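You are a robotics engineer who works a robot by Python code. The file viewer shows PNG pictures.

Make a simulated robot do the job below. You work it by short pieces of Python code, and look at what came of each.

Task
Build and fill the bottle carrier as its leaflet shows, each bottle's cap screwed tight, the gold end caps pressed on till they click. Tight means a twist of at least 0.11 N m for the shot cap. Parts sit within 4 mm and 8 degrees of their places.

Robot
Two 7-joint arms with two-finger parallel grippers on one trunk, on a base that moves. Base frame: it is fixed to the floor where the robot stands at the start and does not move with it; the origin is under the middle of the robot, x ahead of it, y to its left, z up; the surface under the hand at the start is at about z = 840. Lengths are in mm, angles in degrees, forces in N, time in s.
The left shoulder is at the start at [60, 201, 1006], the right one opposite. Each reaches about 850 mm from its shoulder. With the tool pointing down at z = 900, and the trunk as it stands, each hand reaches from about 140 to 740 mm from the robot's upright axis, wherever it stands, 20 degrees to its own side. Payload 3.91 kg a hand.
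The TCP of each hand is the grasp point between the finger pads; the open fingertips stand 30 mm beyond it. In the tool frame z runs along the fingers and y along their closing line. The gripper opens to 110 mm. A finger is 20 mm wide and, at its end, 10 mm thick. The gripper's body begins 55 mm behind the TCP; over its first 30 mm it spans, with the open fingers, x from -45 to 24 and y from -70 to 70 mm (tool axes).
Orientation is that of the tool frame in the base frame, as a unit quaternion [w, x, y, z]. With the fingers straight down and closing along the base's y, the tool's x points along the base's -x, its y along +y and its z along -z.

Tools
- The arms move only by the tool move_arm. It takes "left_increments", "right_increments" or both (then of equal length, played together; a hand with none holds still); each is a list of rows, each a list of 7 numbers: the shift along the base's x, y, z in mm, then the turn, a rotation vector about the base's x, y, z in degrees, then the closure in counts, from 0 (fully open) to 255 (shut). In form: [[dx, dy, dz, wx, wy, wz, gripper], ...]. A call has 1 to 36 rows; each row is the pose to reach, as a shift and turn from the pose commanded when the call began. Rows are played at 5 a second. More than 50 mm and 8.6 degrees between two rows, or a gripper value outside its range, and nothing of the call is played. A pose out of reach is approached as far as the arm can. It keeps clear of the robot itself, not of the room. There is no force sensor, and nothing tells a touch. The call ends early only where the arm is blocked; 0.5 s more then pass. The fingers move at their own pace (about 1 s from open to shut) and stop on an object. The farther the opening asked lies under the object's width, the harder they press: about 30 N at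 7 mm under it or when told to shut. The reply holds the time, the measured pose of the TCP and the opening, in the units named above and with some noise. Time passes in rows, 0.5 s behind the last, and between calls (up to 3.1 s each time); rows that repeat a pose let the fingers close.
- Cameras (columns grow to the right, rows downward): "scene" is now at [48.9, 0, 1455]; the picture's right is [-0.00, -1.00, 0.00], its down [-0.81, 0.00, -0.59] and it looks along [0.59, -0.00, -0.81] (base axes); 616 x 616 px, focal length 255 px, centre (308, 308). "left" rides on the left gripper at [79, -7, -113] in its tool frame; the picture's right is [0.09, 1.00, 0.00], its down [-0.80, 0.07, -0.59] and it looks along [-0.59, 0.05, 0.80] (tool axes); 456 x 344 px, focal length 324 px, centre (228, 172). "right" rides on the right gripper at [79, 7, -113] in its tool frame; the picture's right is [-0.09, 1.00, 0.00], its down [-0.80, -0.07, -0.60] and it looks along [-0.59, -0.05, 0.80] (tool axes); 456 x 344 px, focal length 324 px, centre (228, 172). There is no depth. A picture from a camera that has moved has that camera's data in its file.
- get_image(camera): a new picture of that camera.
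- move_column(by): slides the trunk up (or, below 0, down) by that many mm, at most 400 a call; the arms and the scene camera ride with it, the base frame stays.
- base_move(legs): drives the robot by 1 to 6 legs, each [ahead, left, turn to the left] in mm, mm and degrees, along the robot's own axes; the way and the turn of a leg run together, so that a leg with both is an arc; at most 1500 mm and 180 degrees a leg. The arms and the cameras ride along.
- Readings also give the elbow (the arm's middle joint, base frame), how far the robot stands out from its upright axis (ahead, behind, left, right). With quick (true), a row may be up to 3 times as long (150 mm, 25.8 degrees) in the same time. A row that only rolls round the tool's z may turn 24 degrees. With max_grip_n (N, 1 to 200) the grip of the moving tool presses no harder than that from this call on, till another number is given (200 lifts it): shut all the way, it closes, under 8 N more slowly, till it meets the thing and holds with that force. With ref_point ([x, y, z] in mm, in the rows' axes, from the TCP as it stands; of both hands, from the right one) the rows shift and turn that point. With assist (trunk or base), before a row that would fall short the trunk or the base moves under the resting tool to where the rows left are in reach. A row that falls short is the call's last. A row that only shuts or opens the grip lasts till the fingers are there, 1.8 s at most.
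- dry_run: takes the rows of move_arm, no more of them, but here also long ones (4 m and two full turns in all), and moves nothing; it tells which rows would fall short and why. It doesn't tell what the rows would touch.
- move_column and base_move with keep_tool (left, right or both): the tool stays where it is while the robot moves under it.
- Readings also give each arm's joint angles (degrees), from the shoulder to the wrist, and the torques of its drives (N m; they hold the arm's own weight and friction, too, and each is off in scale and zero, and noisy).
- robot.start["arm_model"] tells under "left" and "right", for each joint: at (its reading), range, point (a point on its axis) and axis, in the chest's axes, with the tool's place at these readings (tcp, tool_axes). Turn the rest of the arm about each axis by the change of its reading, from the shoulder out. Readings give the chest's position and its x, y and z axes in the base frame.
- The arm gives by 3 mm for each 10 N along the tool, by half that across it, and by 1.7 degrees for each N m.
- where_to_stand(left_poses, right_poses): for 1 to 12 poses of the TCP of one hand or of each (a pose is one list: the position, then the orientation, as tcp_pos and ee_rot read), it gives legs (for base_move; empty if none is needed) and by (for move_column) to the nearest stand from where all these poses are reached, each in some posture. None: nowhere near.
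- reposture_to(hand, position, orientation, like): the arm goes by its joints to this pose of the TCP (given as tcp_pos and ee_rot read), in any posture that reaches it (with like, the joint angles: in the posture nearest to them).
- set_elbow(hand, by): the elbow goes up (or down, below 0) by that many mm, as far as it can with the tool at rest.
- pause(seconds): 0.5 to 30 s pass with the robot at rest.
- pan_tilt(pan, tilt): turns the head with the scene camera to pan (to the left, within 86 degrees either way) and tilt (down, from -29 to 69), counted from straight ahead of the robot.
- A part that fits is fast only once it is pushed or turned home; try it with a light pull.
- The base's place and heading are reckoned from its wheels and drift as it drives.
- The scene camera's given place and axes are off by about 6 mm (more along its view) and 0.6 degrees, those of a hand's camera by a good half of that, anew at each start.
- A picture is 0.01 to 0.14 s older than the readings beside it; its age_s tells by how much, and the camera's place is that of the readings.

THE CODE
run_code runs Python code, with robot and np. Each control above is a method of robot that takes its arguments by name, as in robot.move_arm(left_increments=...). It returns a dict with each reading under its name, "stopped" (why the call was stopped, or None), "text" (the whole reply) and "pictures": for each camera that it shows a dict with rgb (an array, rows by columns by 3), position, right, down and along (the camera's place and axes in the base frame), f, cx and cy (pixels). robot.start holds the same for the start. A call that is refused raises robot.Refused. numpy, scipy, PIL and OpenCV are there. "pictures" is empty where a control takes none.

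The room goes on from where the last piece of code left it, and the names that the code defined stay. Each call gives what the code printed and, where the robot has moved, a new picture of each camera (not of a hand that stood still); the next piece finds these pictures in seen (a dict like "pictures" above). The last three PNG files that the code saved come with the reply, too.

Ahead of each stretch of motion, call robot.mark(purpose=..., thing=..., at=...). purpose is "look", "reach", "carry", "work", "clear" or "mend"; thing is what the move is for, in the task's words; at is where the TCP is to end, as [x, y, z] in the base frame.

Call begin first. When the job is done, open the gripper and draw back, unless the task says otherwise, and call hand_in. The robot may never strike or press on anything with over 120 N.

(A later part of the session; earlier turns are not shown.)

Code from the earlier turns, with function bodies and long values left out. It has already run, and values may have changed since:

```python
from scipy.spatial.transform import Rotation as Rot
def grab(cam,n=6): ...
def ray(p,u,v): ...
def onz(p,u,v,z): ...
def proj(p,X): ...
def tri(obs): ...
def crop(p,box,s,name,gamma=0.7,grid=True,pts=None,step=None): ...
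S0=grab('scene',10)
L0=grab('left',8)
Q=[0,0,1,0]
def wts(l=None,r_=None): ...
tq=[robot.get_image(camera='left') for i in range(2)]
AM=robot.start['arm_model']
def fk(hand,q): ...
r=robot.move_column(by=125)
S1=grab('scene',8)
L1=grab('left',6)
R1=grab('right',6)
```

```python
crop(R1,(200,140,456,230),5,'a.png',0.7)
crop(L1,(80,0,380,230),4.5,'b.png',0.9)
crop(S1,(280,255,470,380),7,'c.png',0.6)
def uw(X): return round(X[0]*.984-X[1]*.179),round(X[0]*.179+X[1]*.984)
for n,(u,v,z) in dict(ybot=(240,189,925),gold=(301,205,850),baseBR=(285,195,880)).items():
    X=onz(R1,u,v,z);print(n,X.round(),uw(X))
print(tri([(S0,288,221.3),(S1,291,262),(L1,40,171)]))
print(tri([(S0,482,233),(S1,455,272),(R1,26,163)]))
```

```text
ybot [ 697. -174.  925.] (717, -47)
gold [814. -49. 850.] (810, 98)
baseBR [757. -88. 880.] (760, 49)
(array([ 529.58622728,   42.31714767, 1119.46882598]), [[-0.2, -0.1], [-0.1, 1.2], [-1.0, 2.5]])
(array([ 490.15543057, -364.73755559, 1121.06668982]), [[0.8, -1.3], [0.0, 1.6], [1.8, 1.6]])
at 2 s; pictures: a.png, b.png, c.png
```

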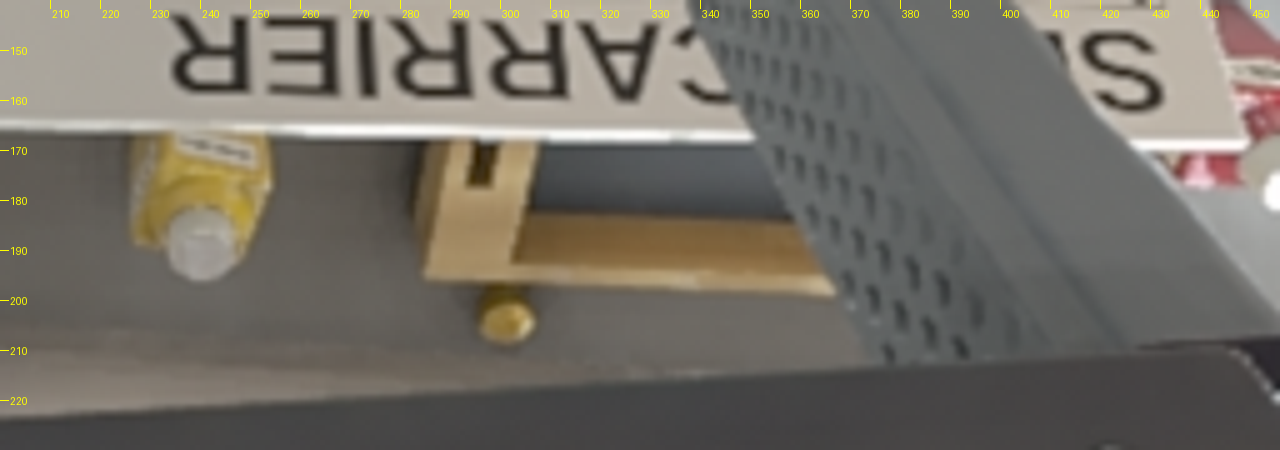

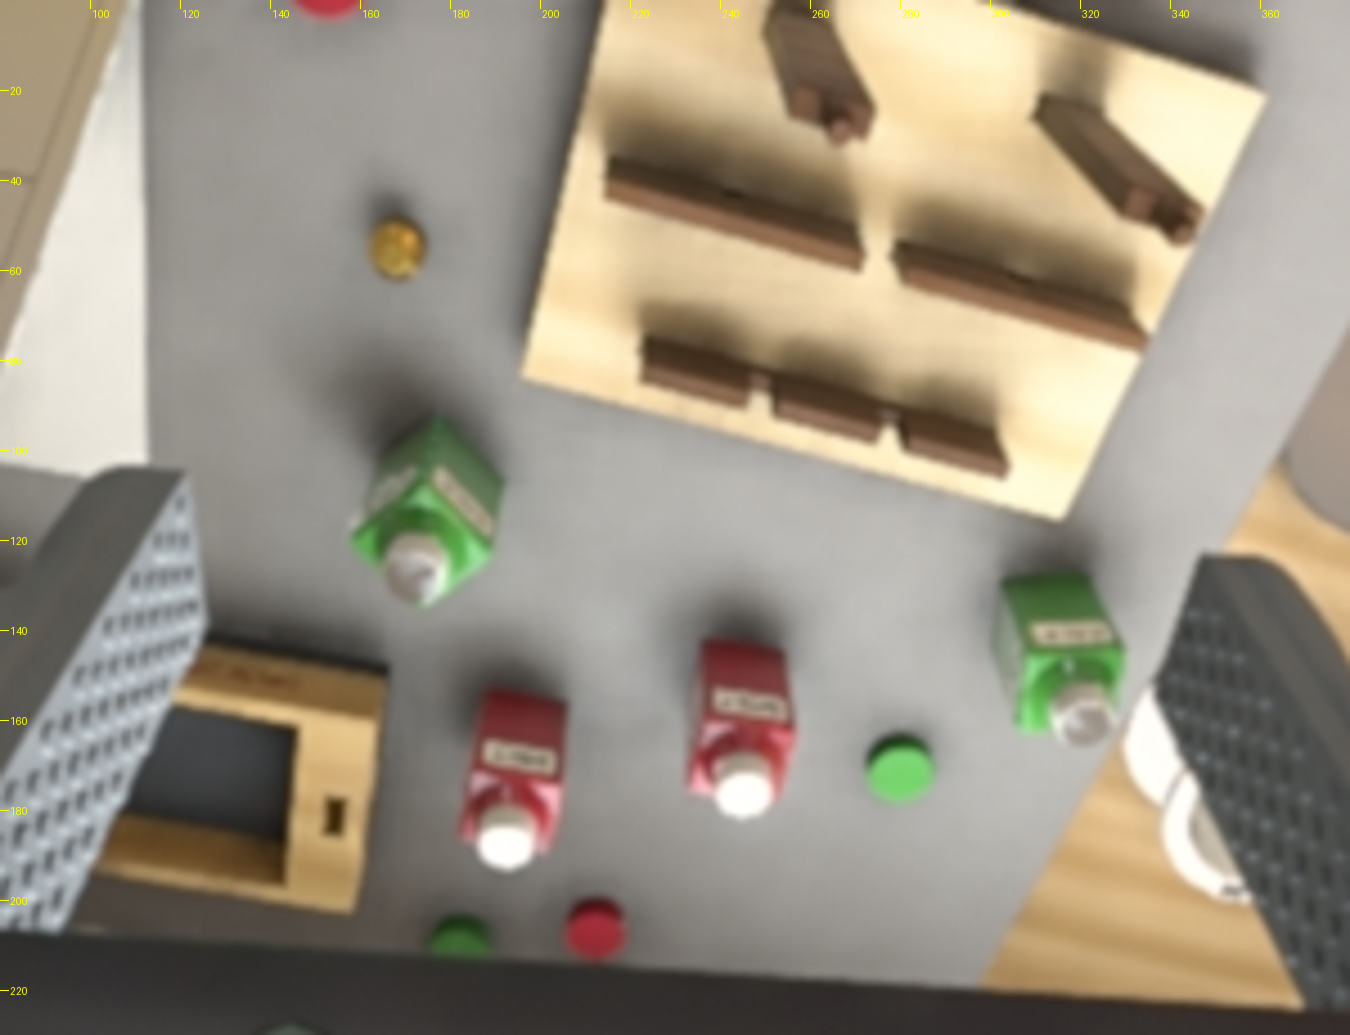

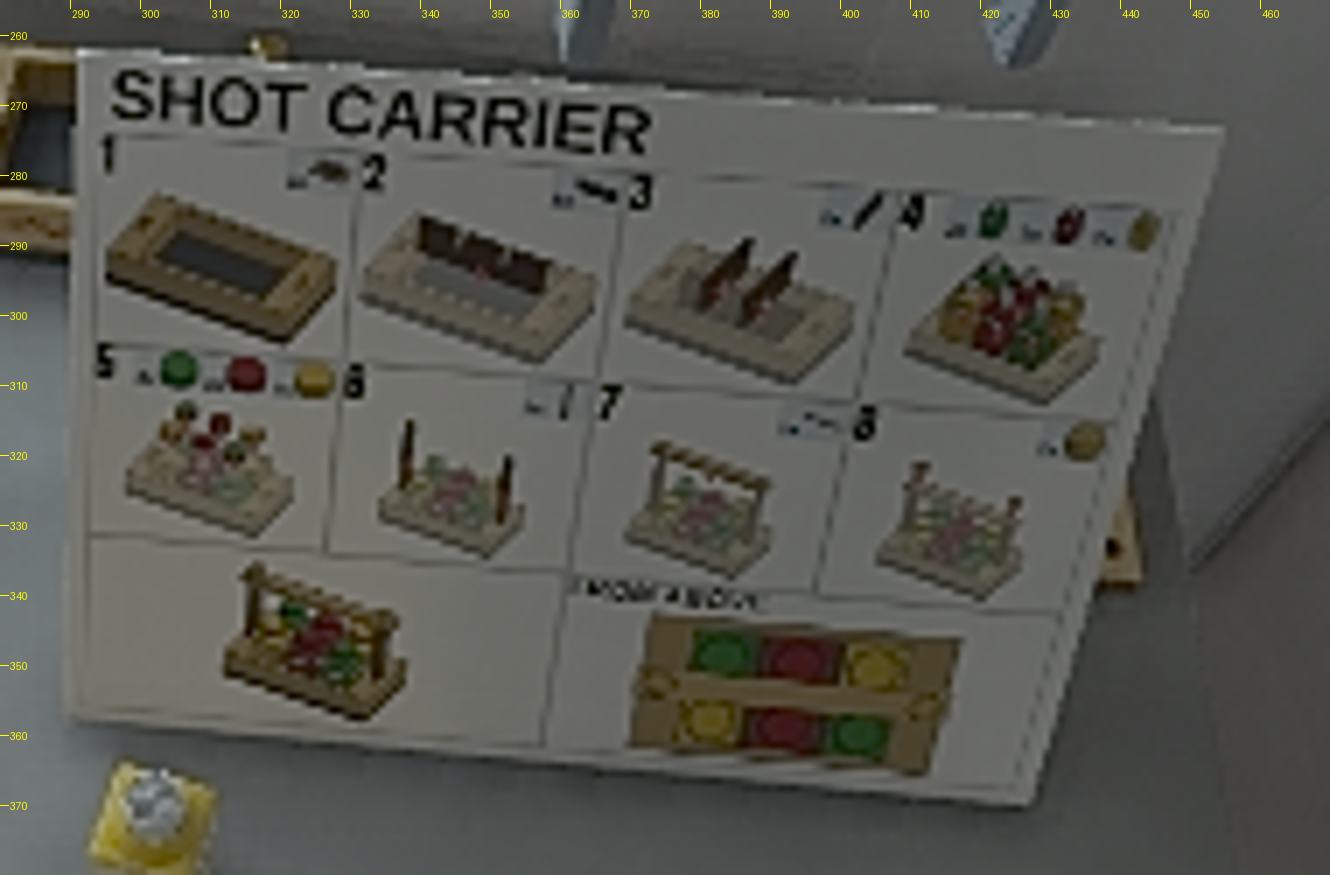

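```python
robot.mark(purpose="reach",thing="bottle carrier parts",at=[464,317,1297])
r=robot.base_move(legs=[[90,75,0]]); print(r['text'])
S2=grab('scene',8);L2=grab('left',6);R2=grab('right',6)
crop(R2,(0,60,456,230),3,'a.png',0.7)
crop(L2,(0,0,456,230),3,'b.png',0.9)
crop(S2,(140,240,500,440),3.8,'c.png',0.6)
```

```text
time_s: 3.9
left_tcp_pos: [462.8, 314.1, 1297.7]
left_ee_rot: [0.0, 0.001, 1.0, -0.001]
left_finger_gap: 109.9
left_joint angles: [-11.9, 2.5, 4.4, 82.6, -19.7, 100.2, 13.7]
left_joint torques: [-2.74, -7.52, 1.77, -7.91, -0.06, 0.09, 0.0]
left_elbow: [161.4, 387.9, 1448.7]
right_tcp_pos: [499.3, -97.8, 1255.9]
right_ee_rot: [-0.001, 0.001, 1.0, 0.0]
right_finger_gap: 110.2
right_joint angles: [-13.1, 11.8, 11.2, 83.9, -20.5, 93.0, 24.8]
right_joint torques: [-3.07, -6.74, 1.93, -6.0, 0.04, 0.07, 0.01]
right_elbow: [214.8, -226.2, 1447.3]
trunk travel left (down, up): [-574.0, 16.0]
robot x, y, heading: [88.0, 73.5, -0.3]
stands out: [461.0, 287.0, 384.0, 375.0]
chest position: [89.0, 73.5, 1130.2]
chest axes: [[1.0, -0.002, -0.0011], [0.002, 1.0, -0.0001], [0.0011, 0.0001, 1.0]]
head pan, tilt: [-0.2, 53.6]
at 4 s; pictures: scene, right, left, a.png, b.png, c.png
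```

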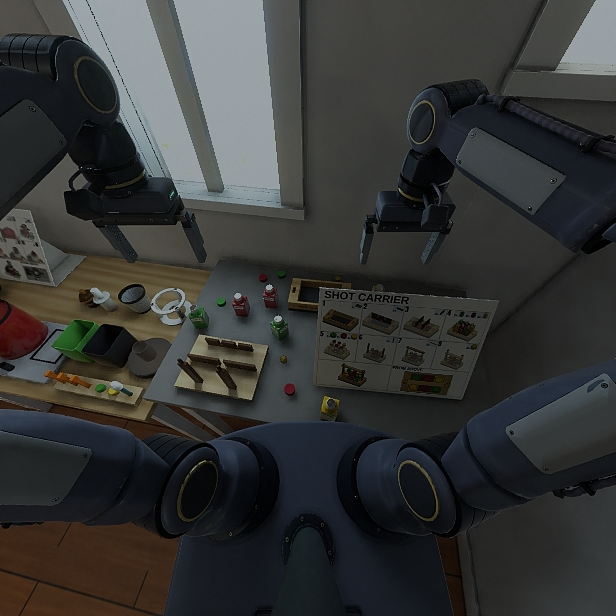

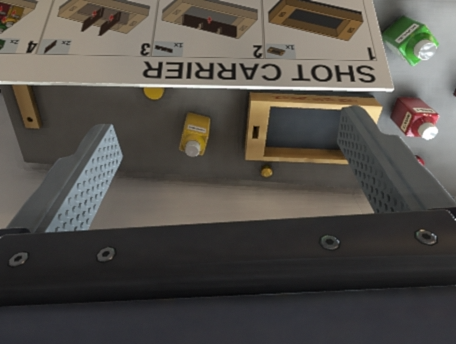

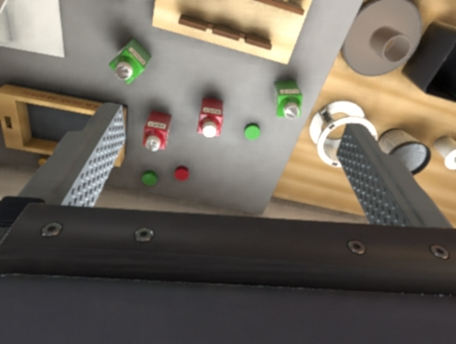

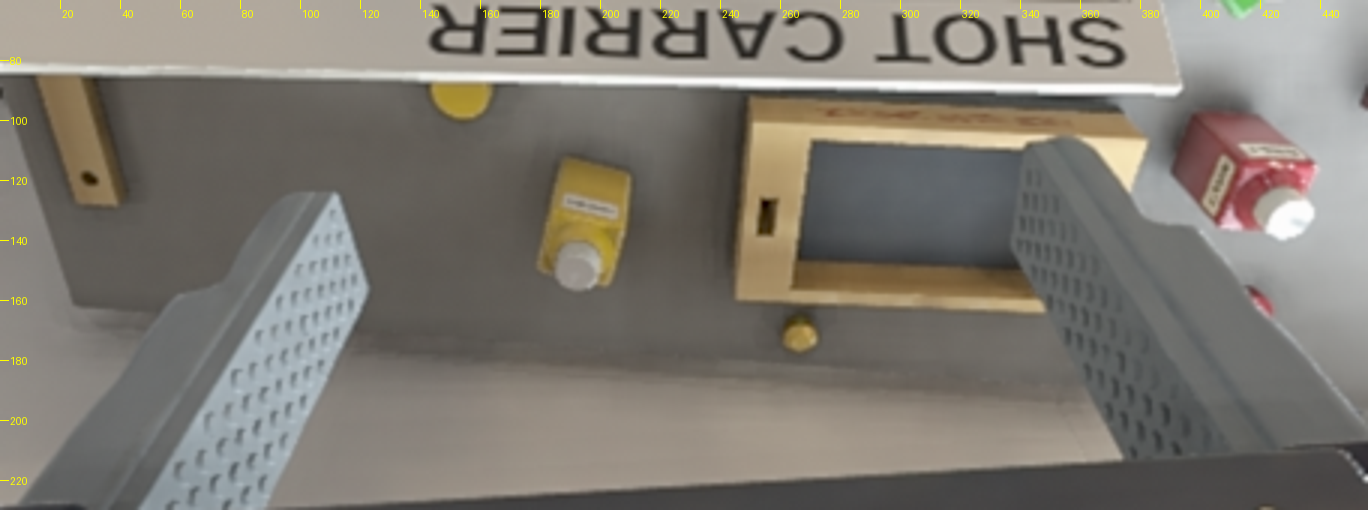

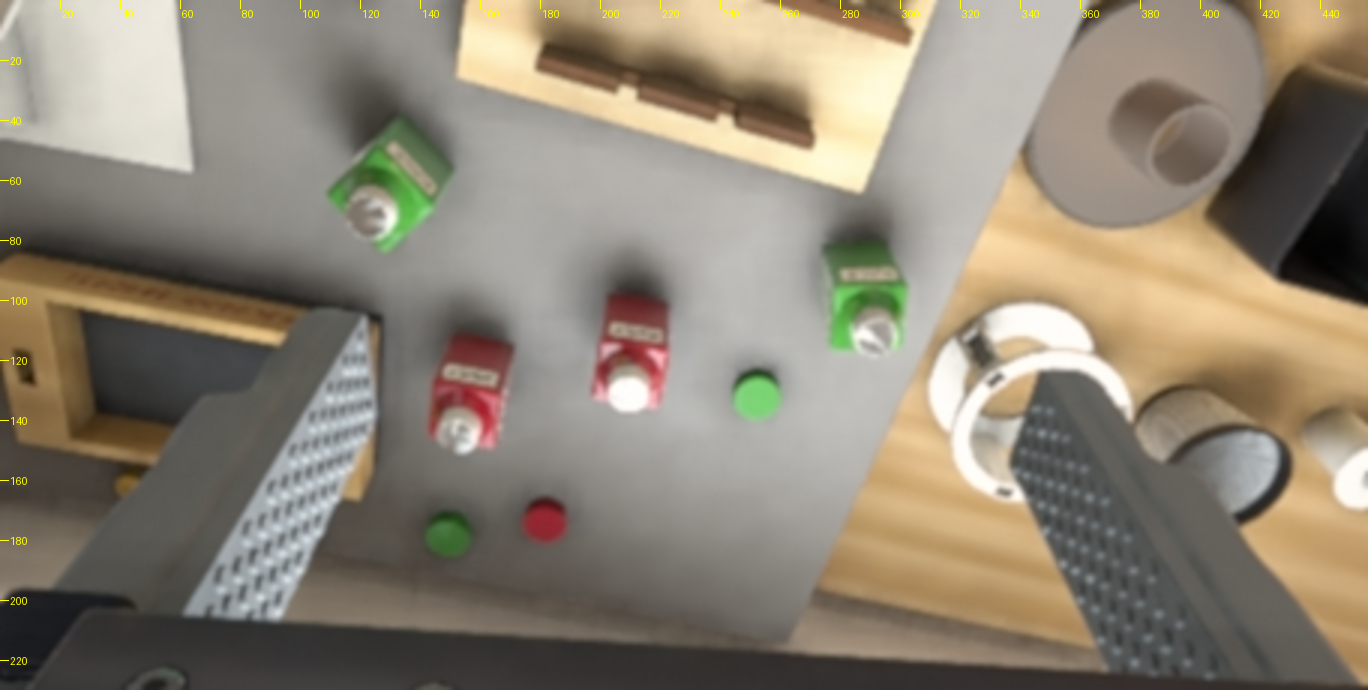

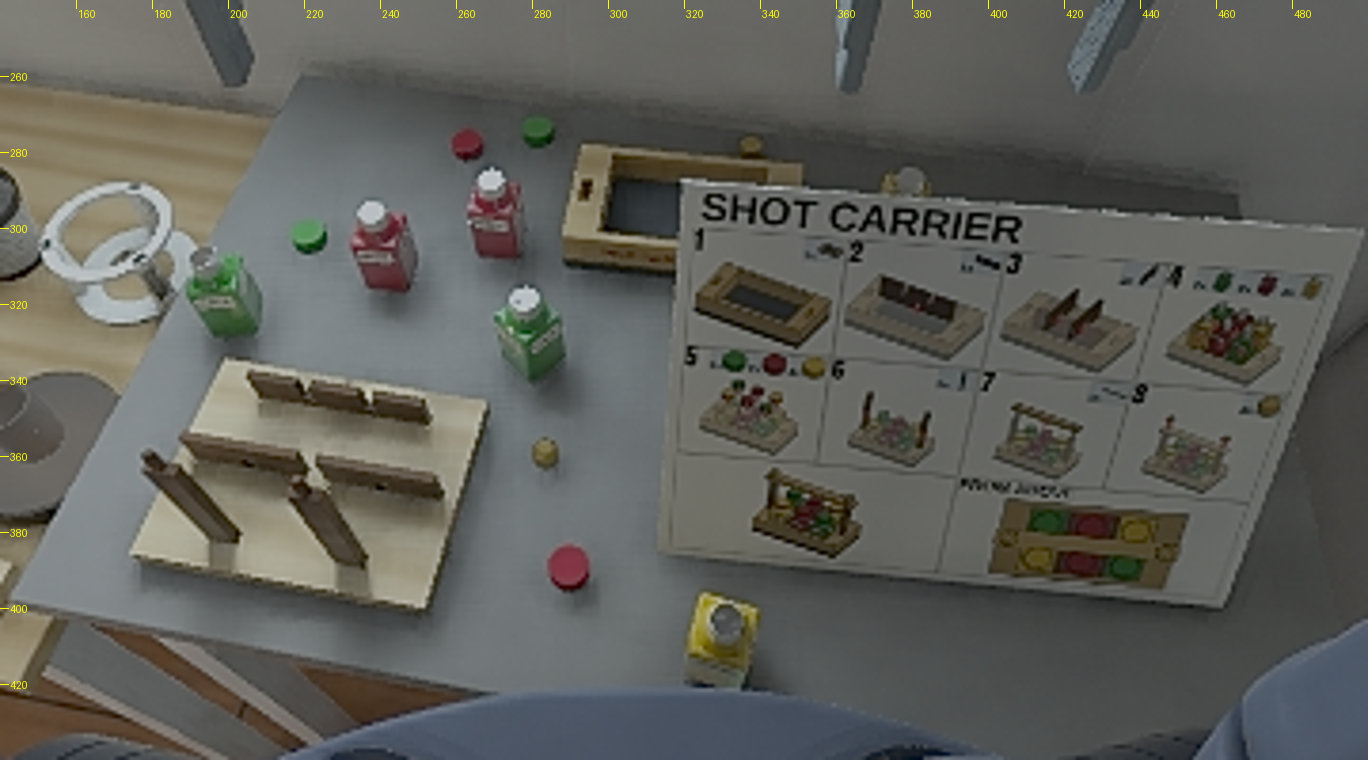

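```python
crop(S0,(230,120,330,240),8,'a.png',0.6)
crop(S1,(230,160,330,280),8,'b.png',0.6)
crop(S2,(250,170,350,290),8,'c.png',0.6)
```

```text
at 4 s; pictures: a.png, b.png, c.png
```

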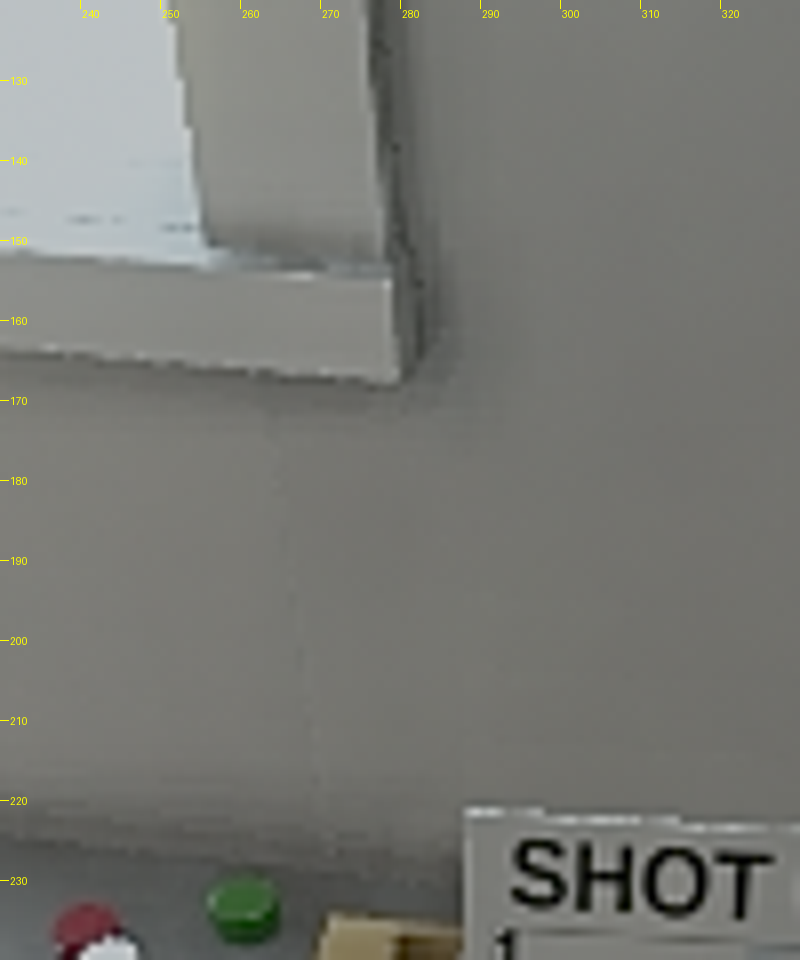

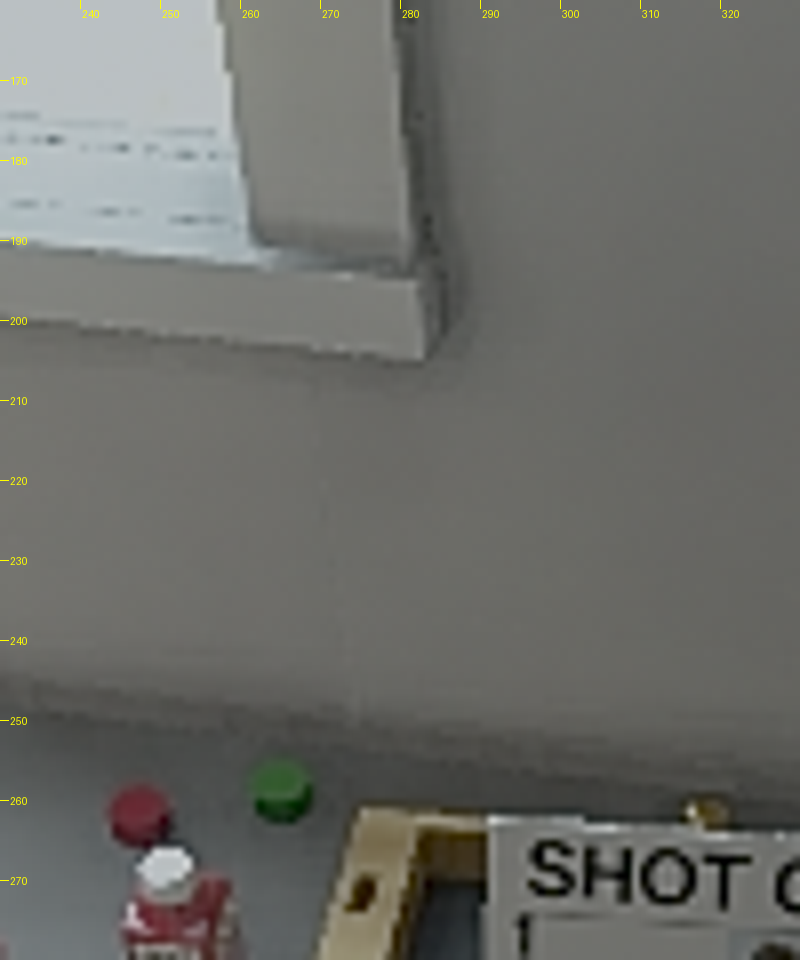

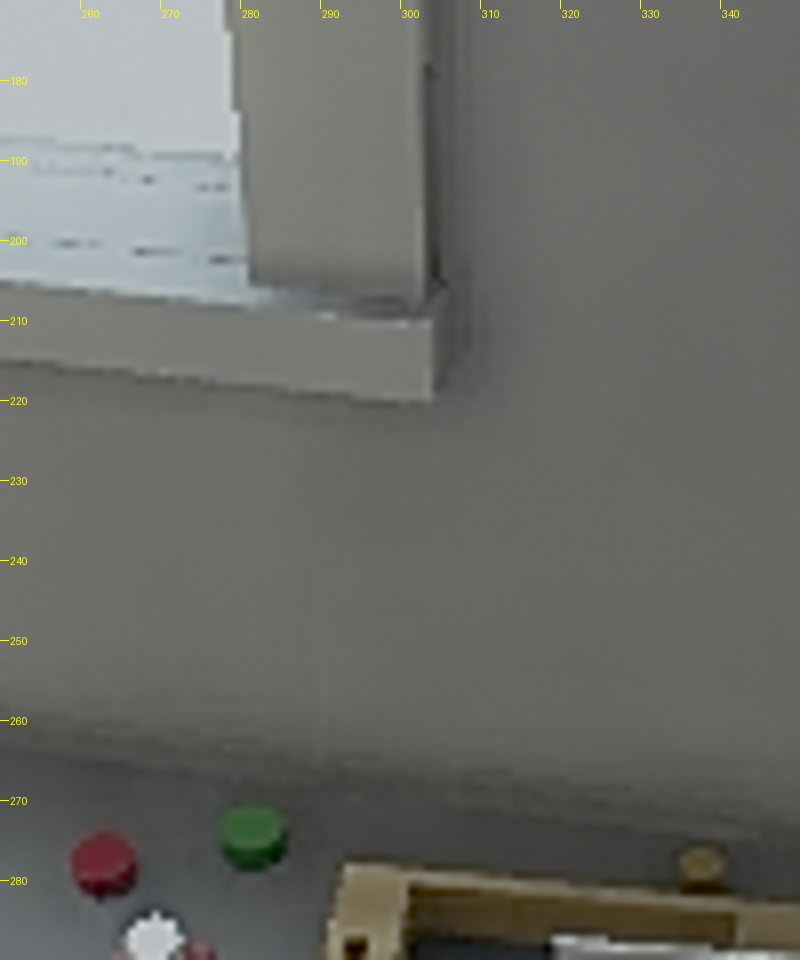

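```python
for n,o in dict(sillTop=[(S0,279,154.5),(S1,282.3,195),(S2,304,210)],sillBot=[(S0,280,168),(S1,283,205),(S2,304.2,220.3)],sillBack=[(S0,283.2,164),(S1,285.7,200.5),(S2,306,215.5)],
   tabBL=[(S1,211,243),(S2,219.5,259),(L2,263,213)],
   baseTBL=[(S0,271,234.2),(S1,275,261),(S2,293,277.8),(L1,158.3,202.7),(L2,120,166.5)],
   baseTBR=[(S2,350.5,283),(R1,284.5,196),(R2,245,159.7),(L2,5.5,146.5)],
   gcapfar=[(S0,260.3,232.8),(S1,265,258),(S2,281.3,273.5),(L2,149.5,179)],
   gold2=[(S1,318,261),(S2,337.6,278),(R1,301.3,204),(R2,266.3,172)],
   Y2=[(S2,379.5,287.5),(R1,240,189.5),(R2,192.3,149)],
   ).items():
    X,e=tri(o);print(n,X.round(1),uw(X),e)
for n,(p,u,v,z) in dict(tabBR=(R2,24,161,840),tabBack=(R2,250,184,840),tabBack2=(L2,150,196,840),hEnd1=(R2,25,128,850),hEnd2=(R2,39.5,128,850),hole=(R2,29.7,119,850),hole2=(S1,438.7,333,850),ycap2=(R2,153.7,90.5,855),foot=(L2,64,57,842),tabFL=(S2,143,398,840),tabF=(S2,275,422,840),tabFR=(S1,466,429,840)).items():
    X=onz(p,u,v,z);print(n,X.round(),uw(X))
```

```text
sillTop [ 853.3   82.3 1118.8] (825, 234) [[-0.0, -0.0], [0.1, -0.2], [-0.1, 0.2]]
sillBot [ 857.3   82.9 1079.4] (829, 235) [[0.1, -0.2], [0.2, 0.1], [-0.3, 0.1]]
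sillBack [ 891.1   75.9 1075.4] (863, 234) [[-0.1, -0.1], [0.1, 0.2], [0.0, -0.2]]
tabBL [923.6 428.8 849.2] (832, 587) [[-2.7, 2.3], [1.3, 0.4], [-3.0, 4.7]]
baseTBL [769.1 125.1 898.3] (734, 261) [[-0.2, 0.7], [-0.4, 0.7], [-0.3, 0.9], [-0.9, 1.7], [-1.1, 2.1]]
baseTBR [750.5 -88.2 888. ] (754, 48) [[1.4, 1.2], [1.1, -0.8], [1.2, -0.2], [0.3, 3.2]]
gcapfar [822.2 172.4 865.9] (778, 317) [[-0.2, 0.2], [-0.3, 0.5], [-0.1, 0.8], [-1.2, 2.5]]
gold2 [813.8 -46.5 851.4] (809, 100) [[0.8, 1.4], [0.4, 0.3], [0.9, 1.3], [1.8, 1.8]]
Y2 [ 701.  -173.8  922.5] (721, -46) [[0.6, 0.8], [0.5, 0.3], [0.9, 1.3]]
tabBR [ 747. -527.  840.] (830, -385)
tabBack [846. -84. 840.] (847, 69)
tabBack2 [886. 168. 840.] (841, 323)
hEnd1 [ 672. -484.  850.] (748, -356)
hEnd2 [ 674. -457.  850.] (745, -329)
hole [ 655. -467.  850.] (728, -342)
hole2 [ 481. -433.  850.] (551, -340)
ycap2 [ 621. -234.  855.] (652, -119)
foot [579.  38. 842.] (563, 141)
tabFL [364. 543. 840.] (261, 599)
tabF [298. 162. 840.] (264, 212)
tabFR [ 191. -422.  840.] (263, -381)
at 4 s; pictures: none, as the robot has not moved
```

```python
for p in [[720,200,900],[740,100,900],[740,50,900],[740,0,900],[740,-60,900],[800,170,880]]:
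    print(p,'L',wts([p+Q]),'| R',wts(None,[p+Q]))
```

```text
[720, 200, 900] L legs: [[0.0, 0.0, -15.0]] by: 0.0 | R legs: [[0.0, 150.0, 0.0], [0.0, 0.0, 30.0]] by: 0.0
[740, 100, 900] L legs: [[0.0, 0.0, -30.0]] by: 0.0 | R legs: [[0.0, 150.0, 0.0], [0.0, 0.0, 30.0]] by: 0.0
[740, 50, 900] L legs: [[0.0, 0.0, -30.0]] by: 0.0 | R legs: [[0.0, 150.0, 0.0], [0.0, 0.0, 30.0]] by: 0.0
[740, 0, 900] L legs: [[150.0, -75.0, 0.0], [0.0, 0.0, -15.0]] by: -300.0 | R legs: [[150.0, 75.0, 0.0]] by: -300.0
[740, -60, 900] L legs: [[150.0, -75.0, 0.0], [0.0, 0.0, -30.0]] by: -300.0 | R legs: [[150.0, 75.0, 0.0]] by: -300.0
[800, 170, 880] L legs: [[150.0, -75.0, 0.0], [0.0, 0.0, -15.0]] by: -300.0 | R legs: [[150.0, 75.0, 0.0], [0.0, 0.0, 30.0]] by: -300.0
at 4 s; pictures: scene
```

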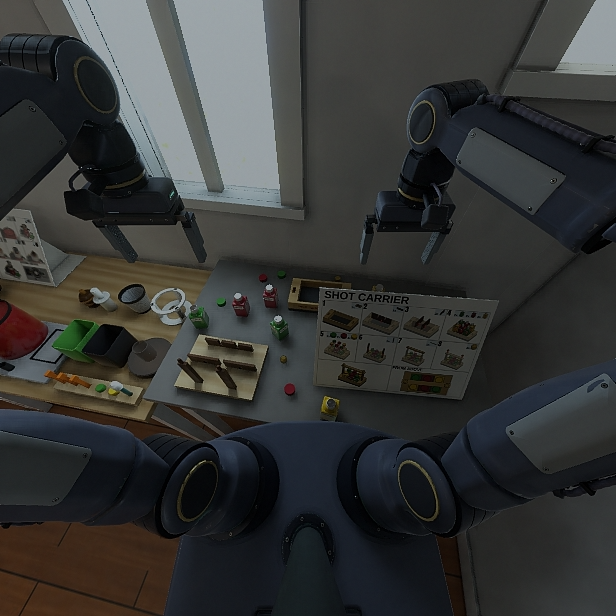

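```python
robot.mark(purpose="reach",thing="long divider",at=[533,94,1297])
r=robot.base_move(legs=[[0,0,-30]]); print(r['text'])
r=robot.pan_tilt(pan=32,tilt=54); print(r['text'])
S3=grab('scene',8);L3=grab('left',6);R3=grab('right',6)
RD=r
```

```text
time_s: 5.8
left_tcp_pos: [534.0, 89.0, 1297.7]
left_ee_rot: [-0.001, 0.265, 0.964, 0.0]
left_finger_gap: 109.9
left_joint angles: [-11.9, 2.6, 4.4, 82.5, -19.7, 100.2, 13.7]
left_joint torques: [-2.52, -8.2, 1.65, -7.77, 0.03, 0.06, -0.03]
left_elbow: [312.1, 305.6, 1447.8]
right_tcp_pos: [355.7, -284.2, 1257.4]
right_ee_rot: [-0.001, 0.265, 0.964, 0.0]
right_finger_gap: 110.2
right_joint angles: [-13.1, 11.8, 11.2, 83.9, -20.5, 93.0, 24.7]
right_joint torques: [-3.36, -6.57, 1.79, -6.69, -0.03, 0.19, 0.02]
right_elbow: [44.4, -249.7, 1447.3]
trunk travel left (down, up): [-574.0, 16.0]
robot x, y, heading: [86.0, 76.8, -30.6]
stands out: [462.0, 287.0, 384.0, 374.0]
chest position: [90.0, 72.9, 1130.7]
chest axes: [[0.8596, -0.511, -0.0013], [0.511, 0.8596, -0.0003], [0.0013, -0.0004, 1.0]]
head pan, tilt: [-0.2, 53.6]
time_s: 7.2
left_tcp_pos: [533.9, 89.3, 1297.7]
left_ee_rot: [-0.001, 0.265, 0.964, 0.0]
left_finger_gap: 109.9
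left_joint angles: [-11.9, 2.6, 4.4, 82.5, -19.7, 100.2, 13.7]
left_joint torques: [-2.69, -7.66, 1.73, -7.98, -0.04, 0.11, -0.01]
left_elbow: [312.1, 305.6, 1447.8]
right_tcp_pos: [356.0, -284.0, 1257.4]
right_ee_rot: [0.0, 0.265, 0.964, 0.0]
right_finger_gap: 110.2
right_joint angles: [-13.1, 11.8, 11.2, 83.8, -20.5, 93.0, 24.8]
right_joint torques: [-3.35, -6.44, 1.84, -6.19, 0.03, 0.05, -0.03]
right_elbow: [42.0, -247.8, 1446.8]
trunk travel left (down, up): [-574.0, 16.0]
robot x, y, heading: [86.0, 76.9, -30.6]
stands out: [462.0, 287.0, 384.0, 375.0]
chest position: [89.9, 72.9, 1130.7]
chest axes: [[0.86, -0.5102, -0.0013], [0.5102, 0.86, -0.0002], [0.0012, -0.0005, 1.0]]
head pan, tilt: [32.1, 54.0]
at 7 s; pictures: scene, right, left
```

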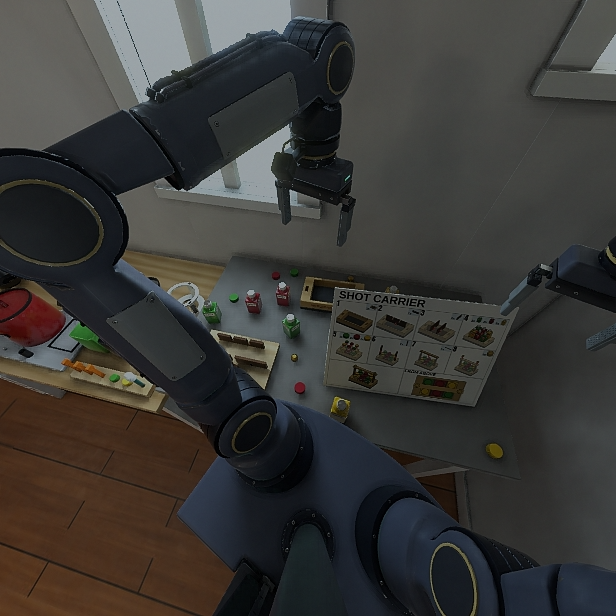

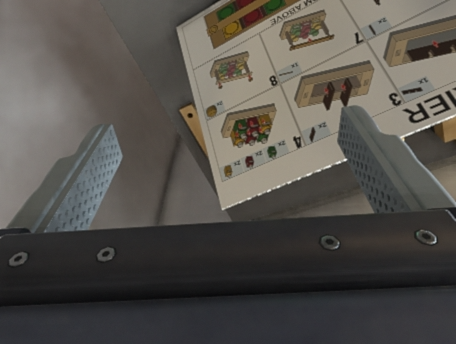

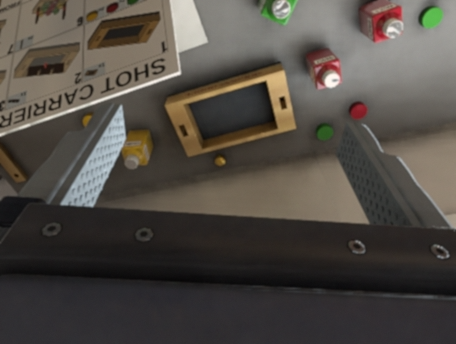

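```python
crop(L3,(150,50,320,180),8,'a.png',0.9)
crop(L0,(180,10,400,160),6,'b.png',0.9)
crop(S0,(130,280,250,360),11,'c.png',0.6,step=5)
```

```text
at 7 s; pictures: a.png, b.png, c.png
```

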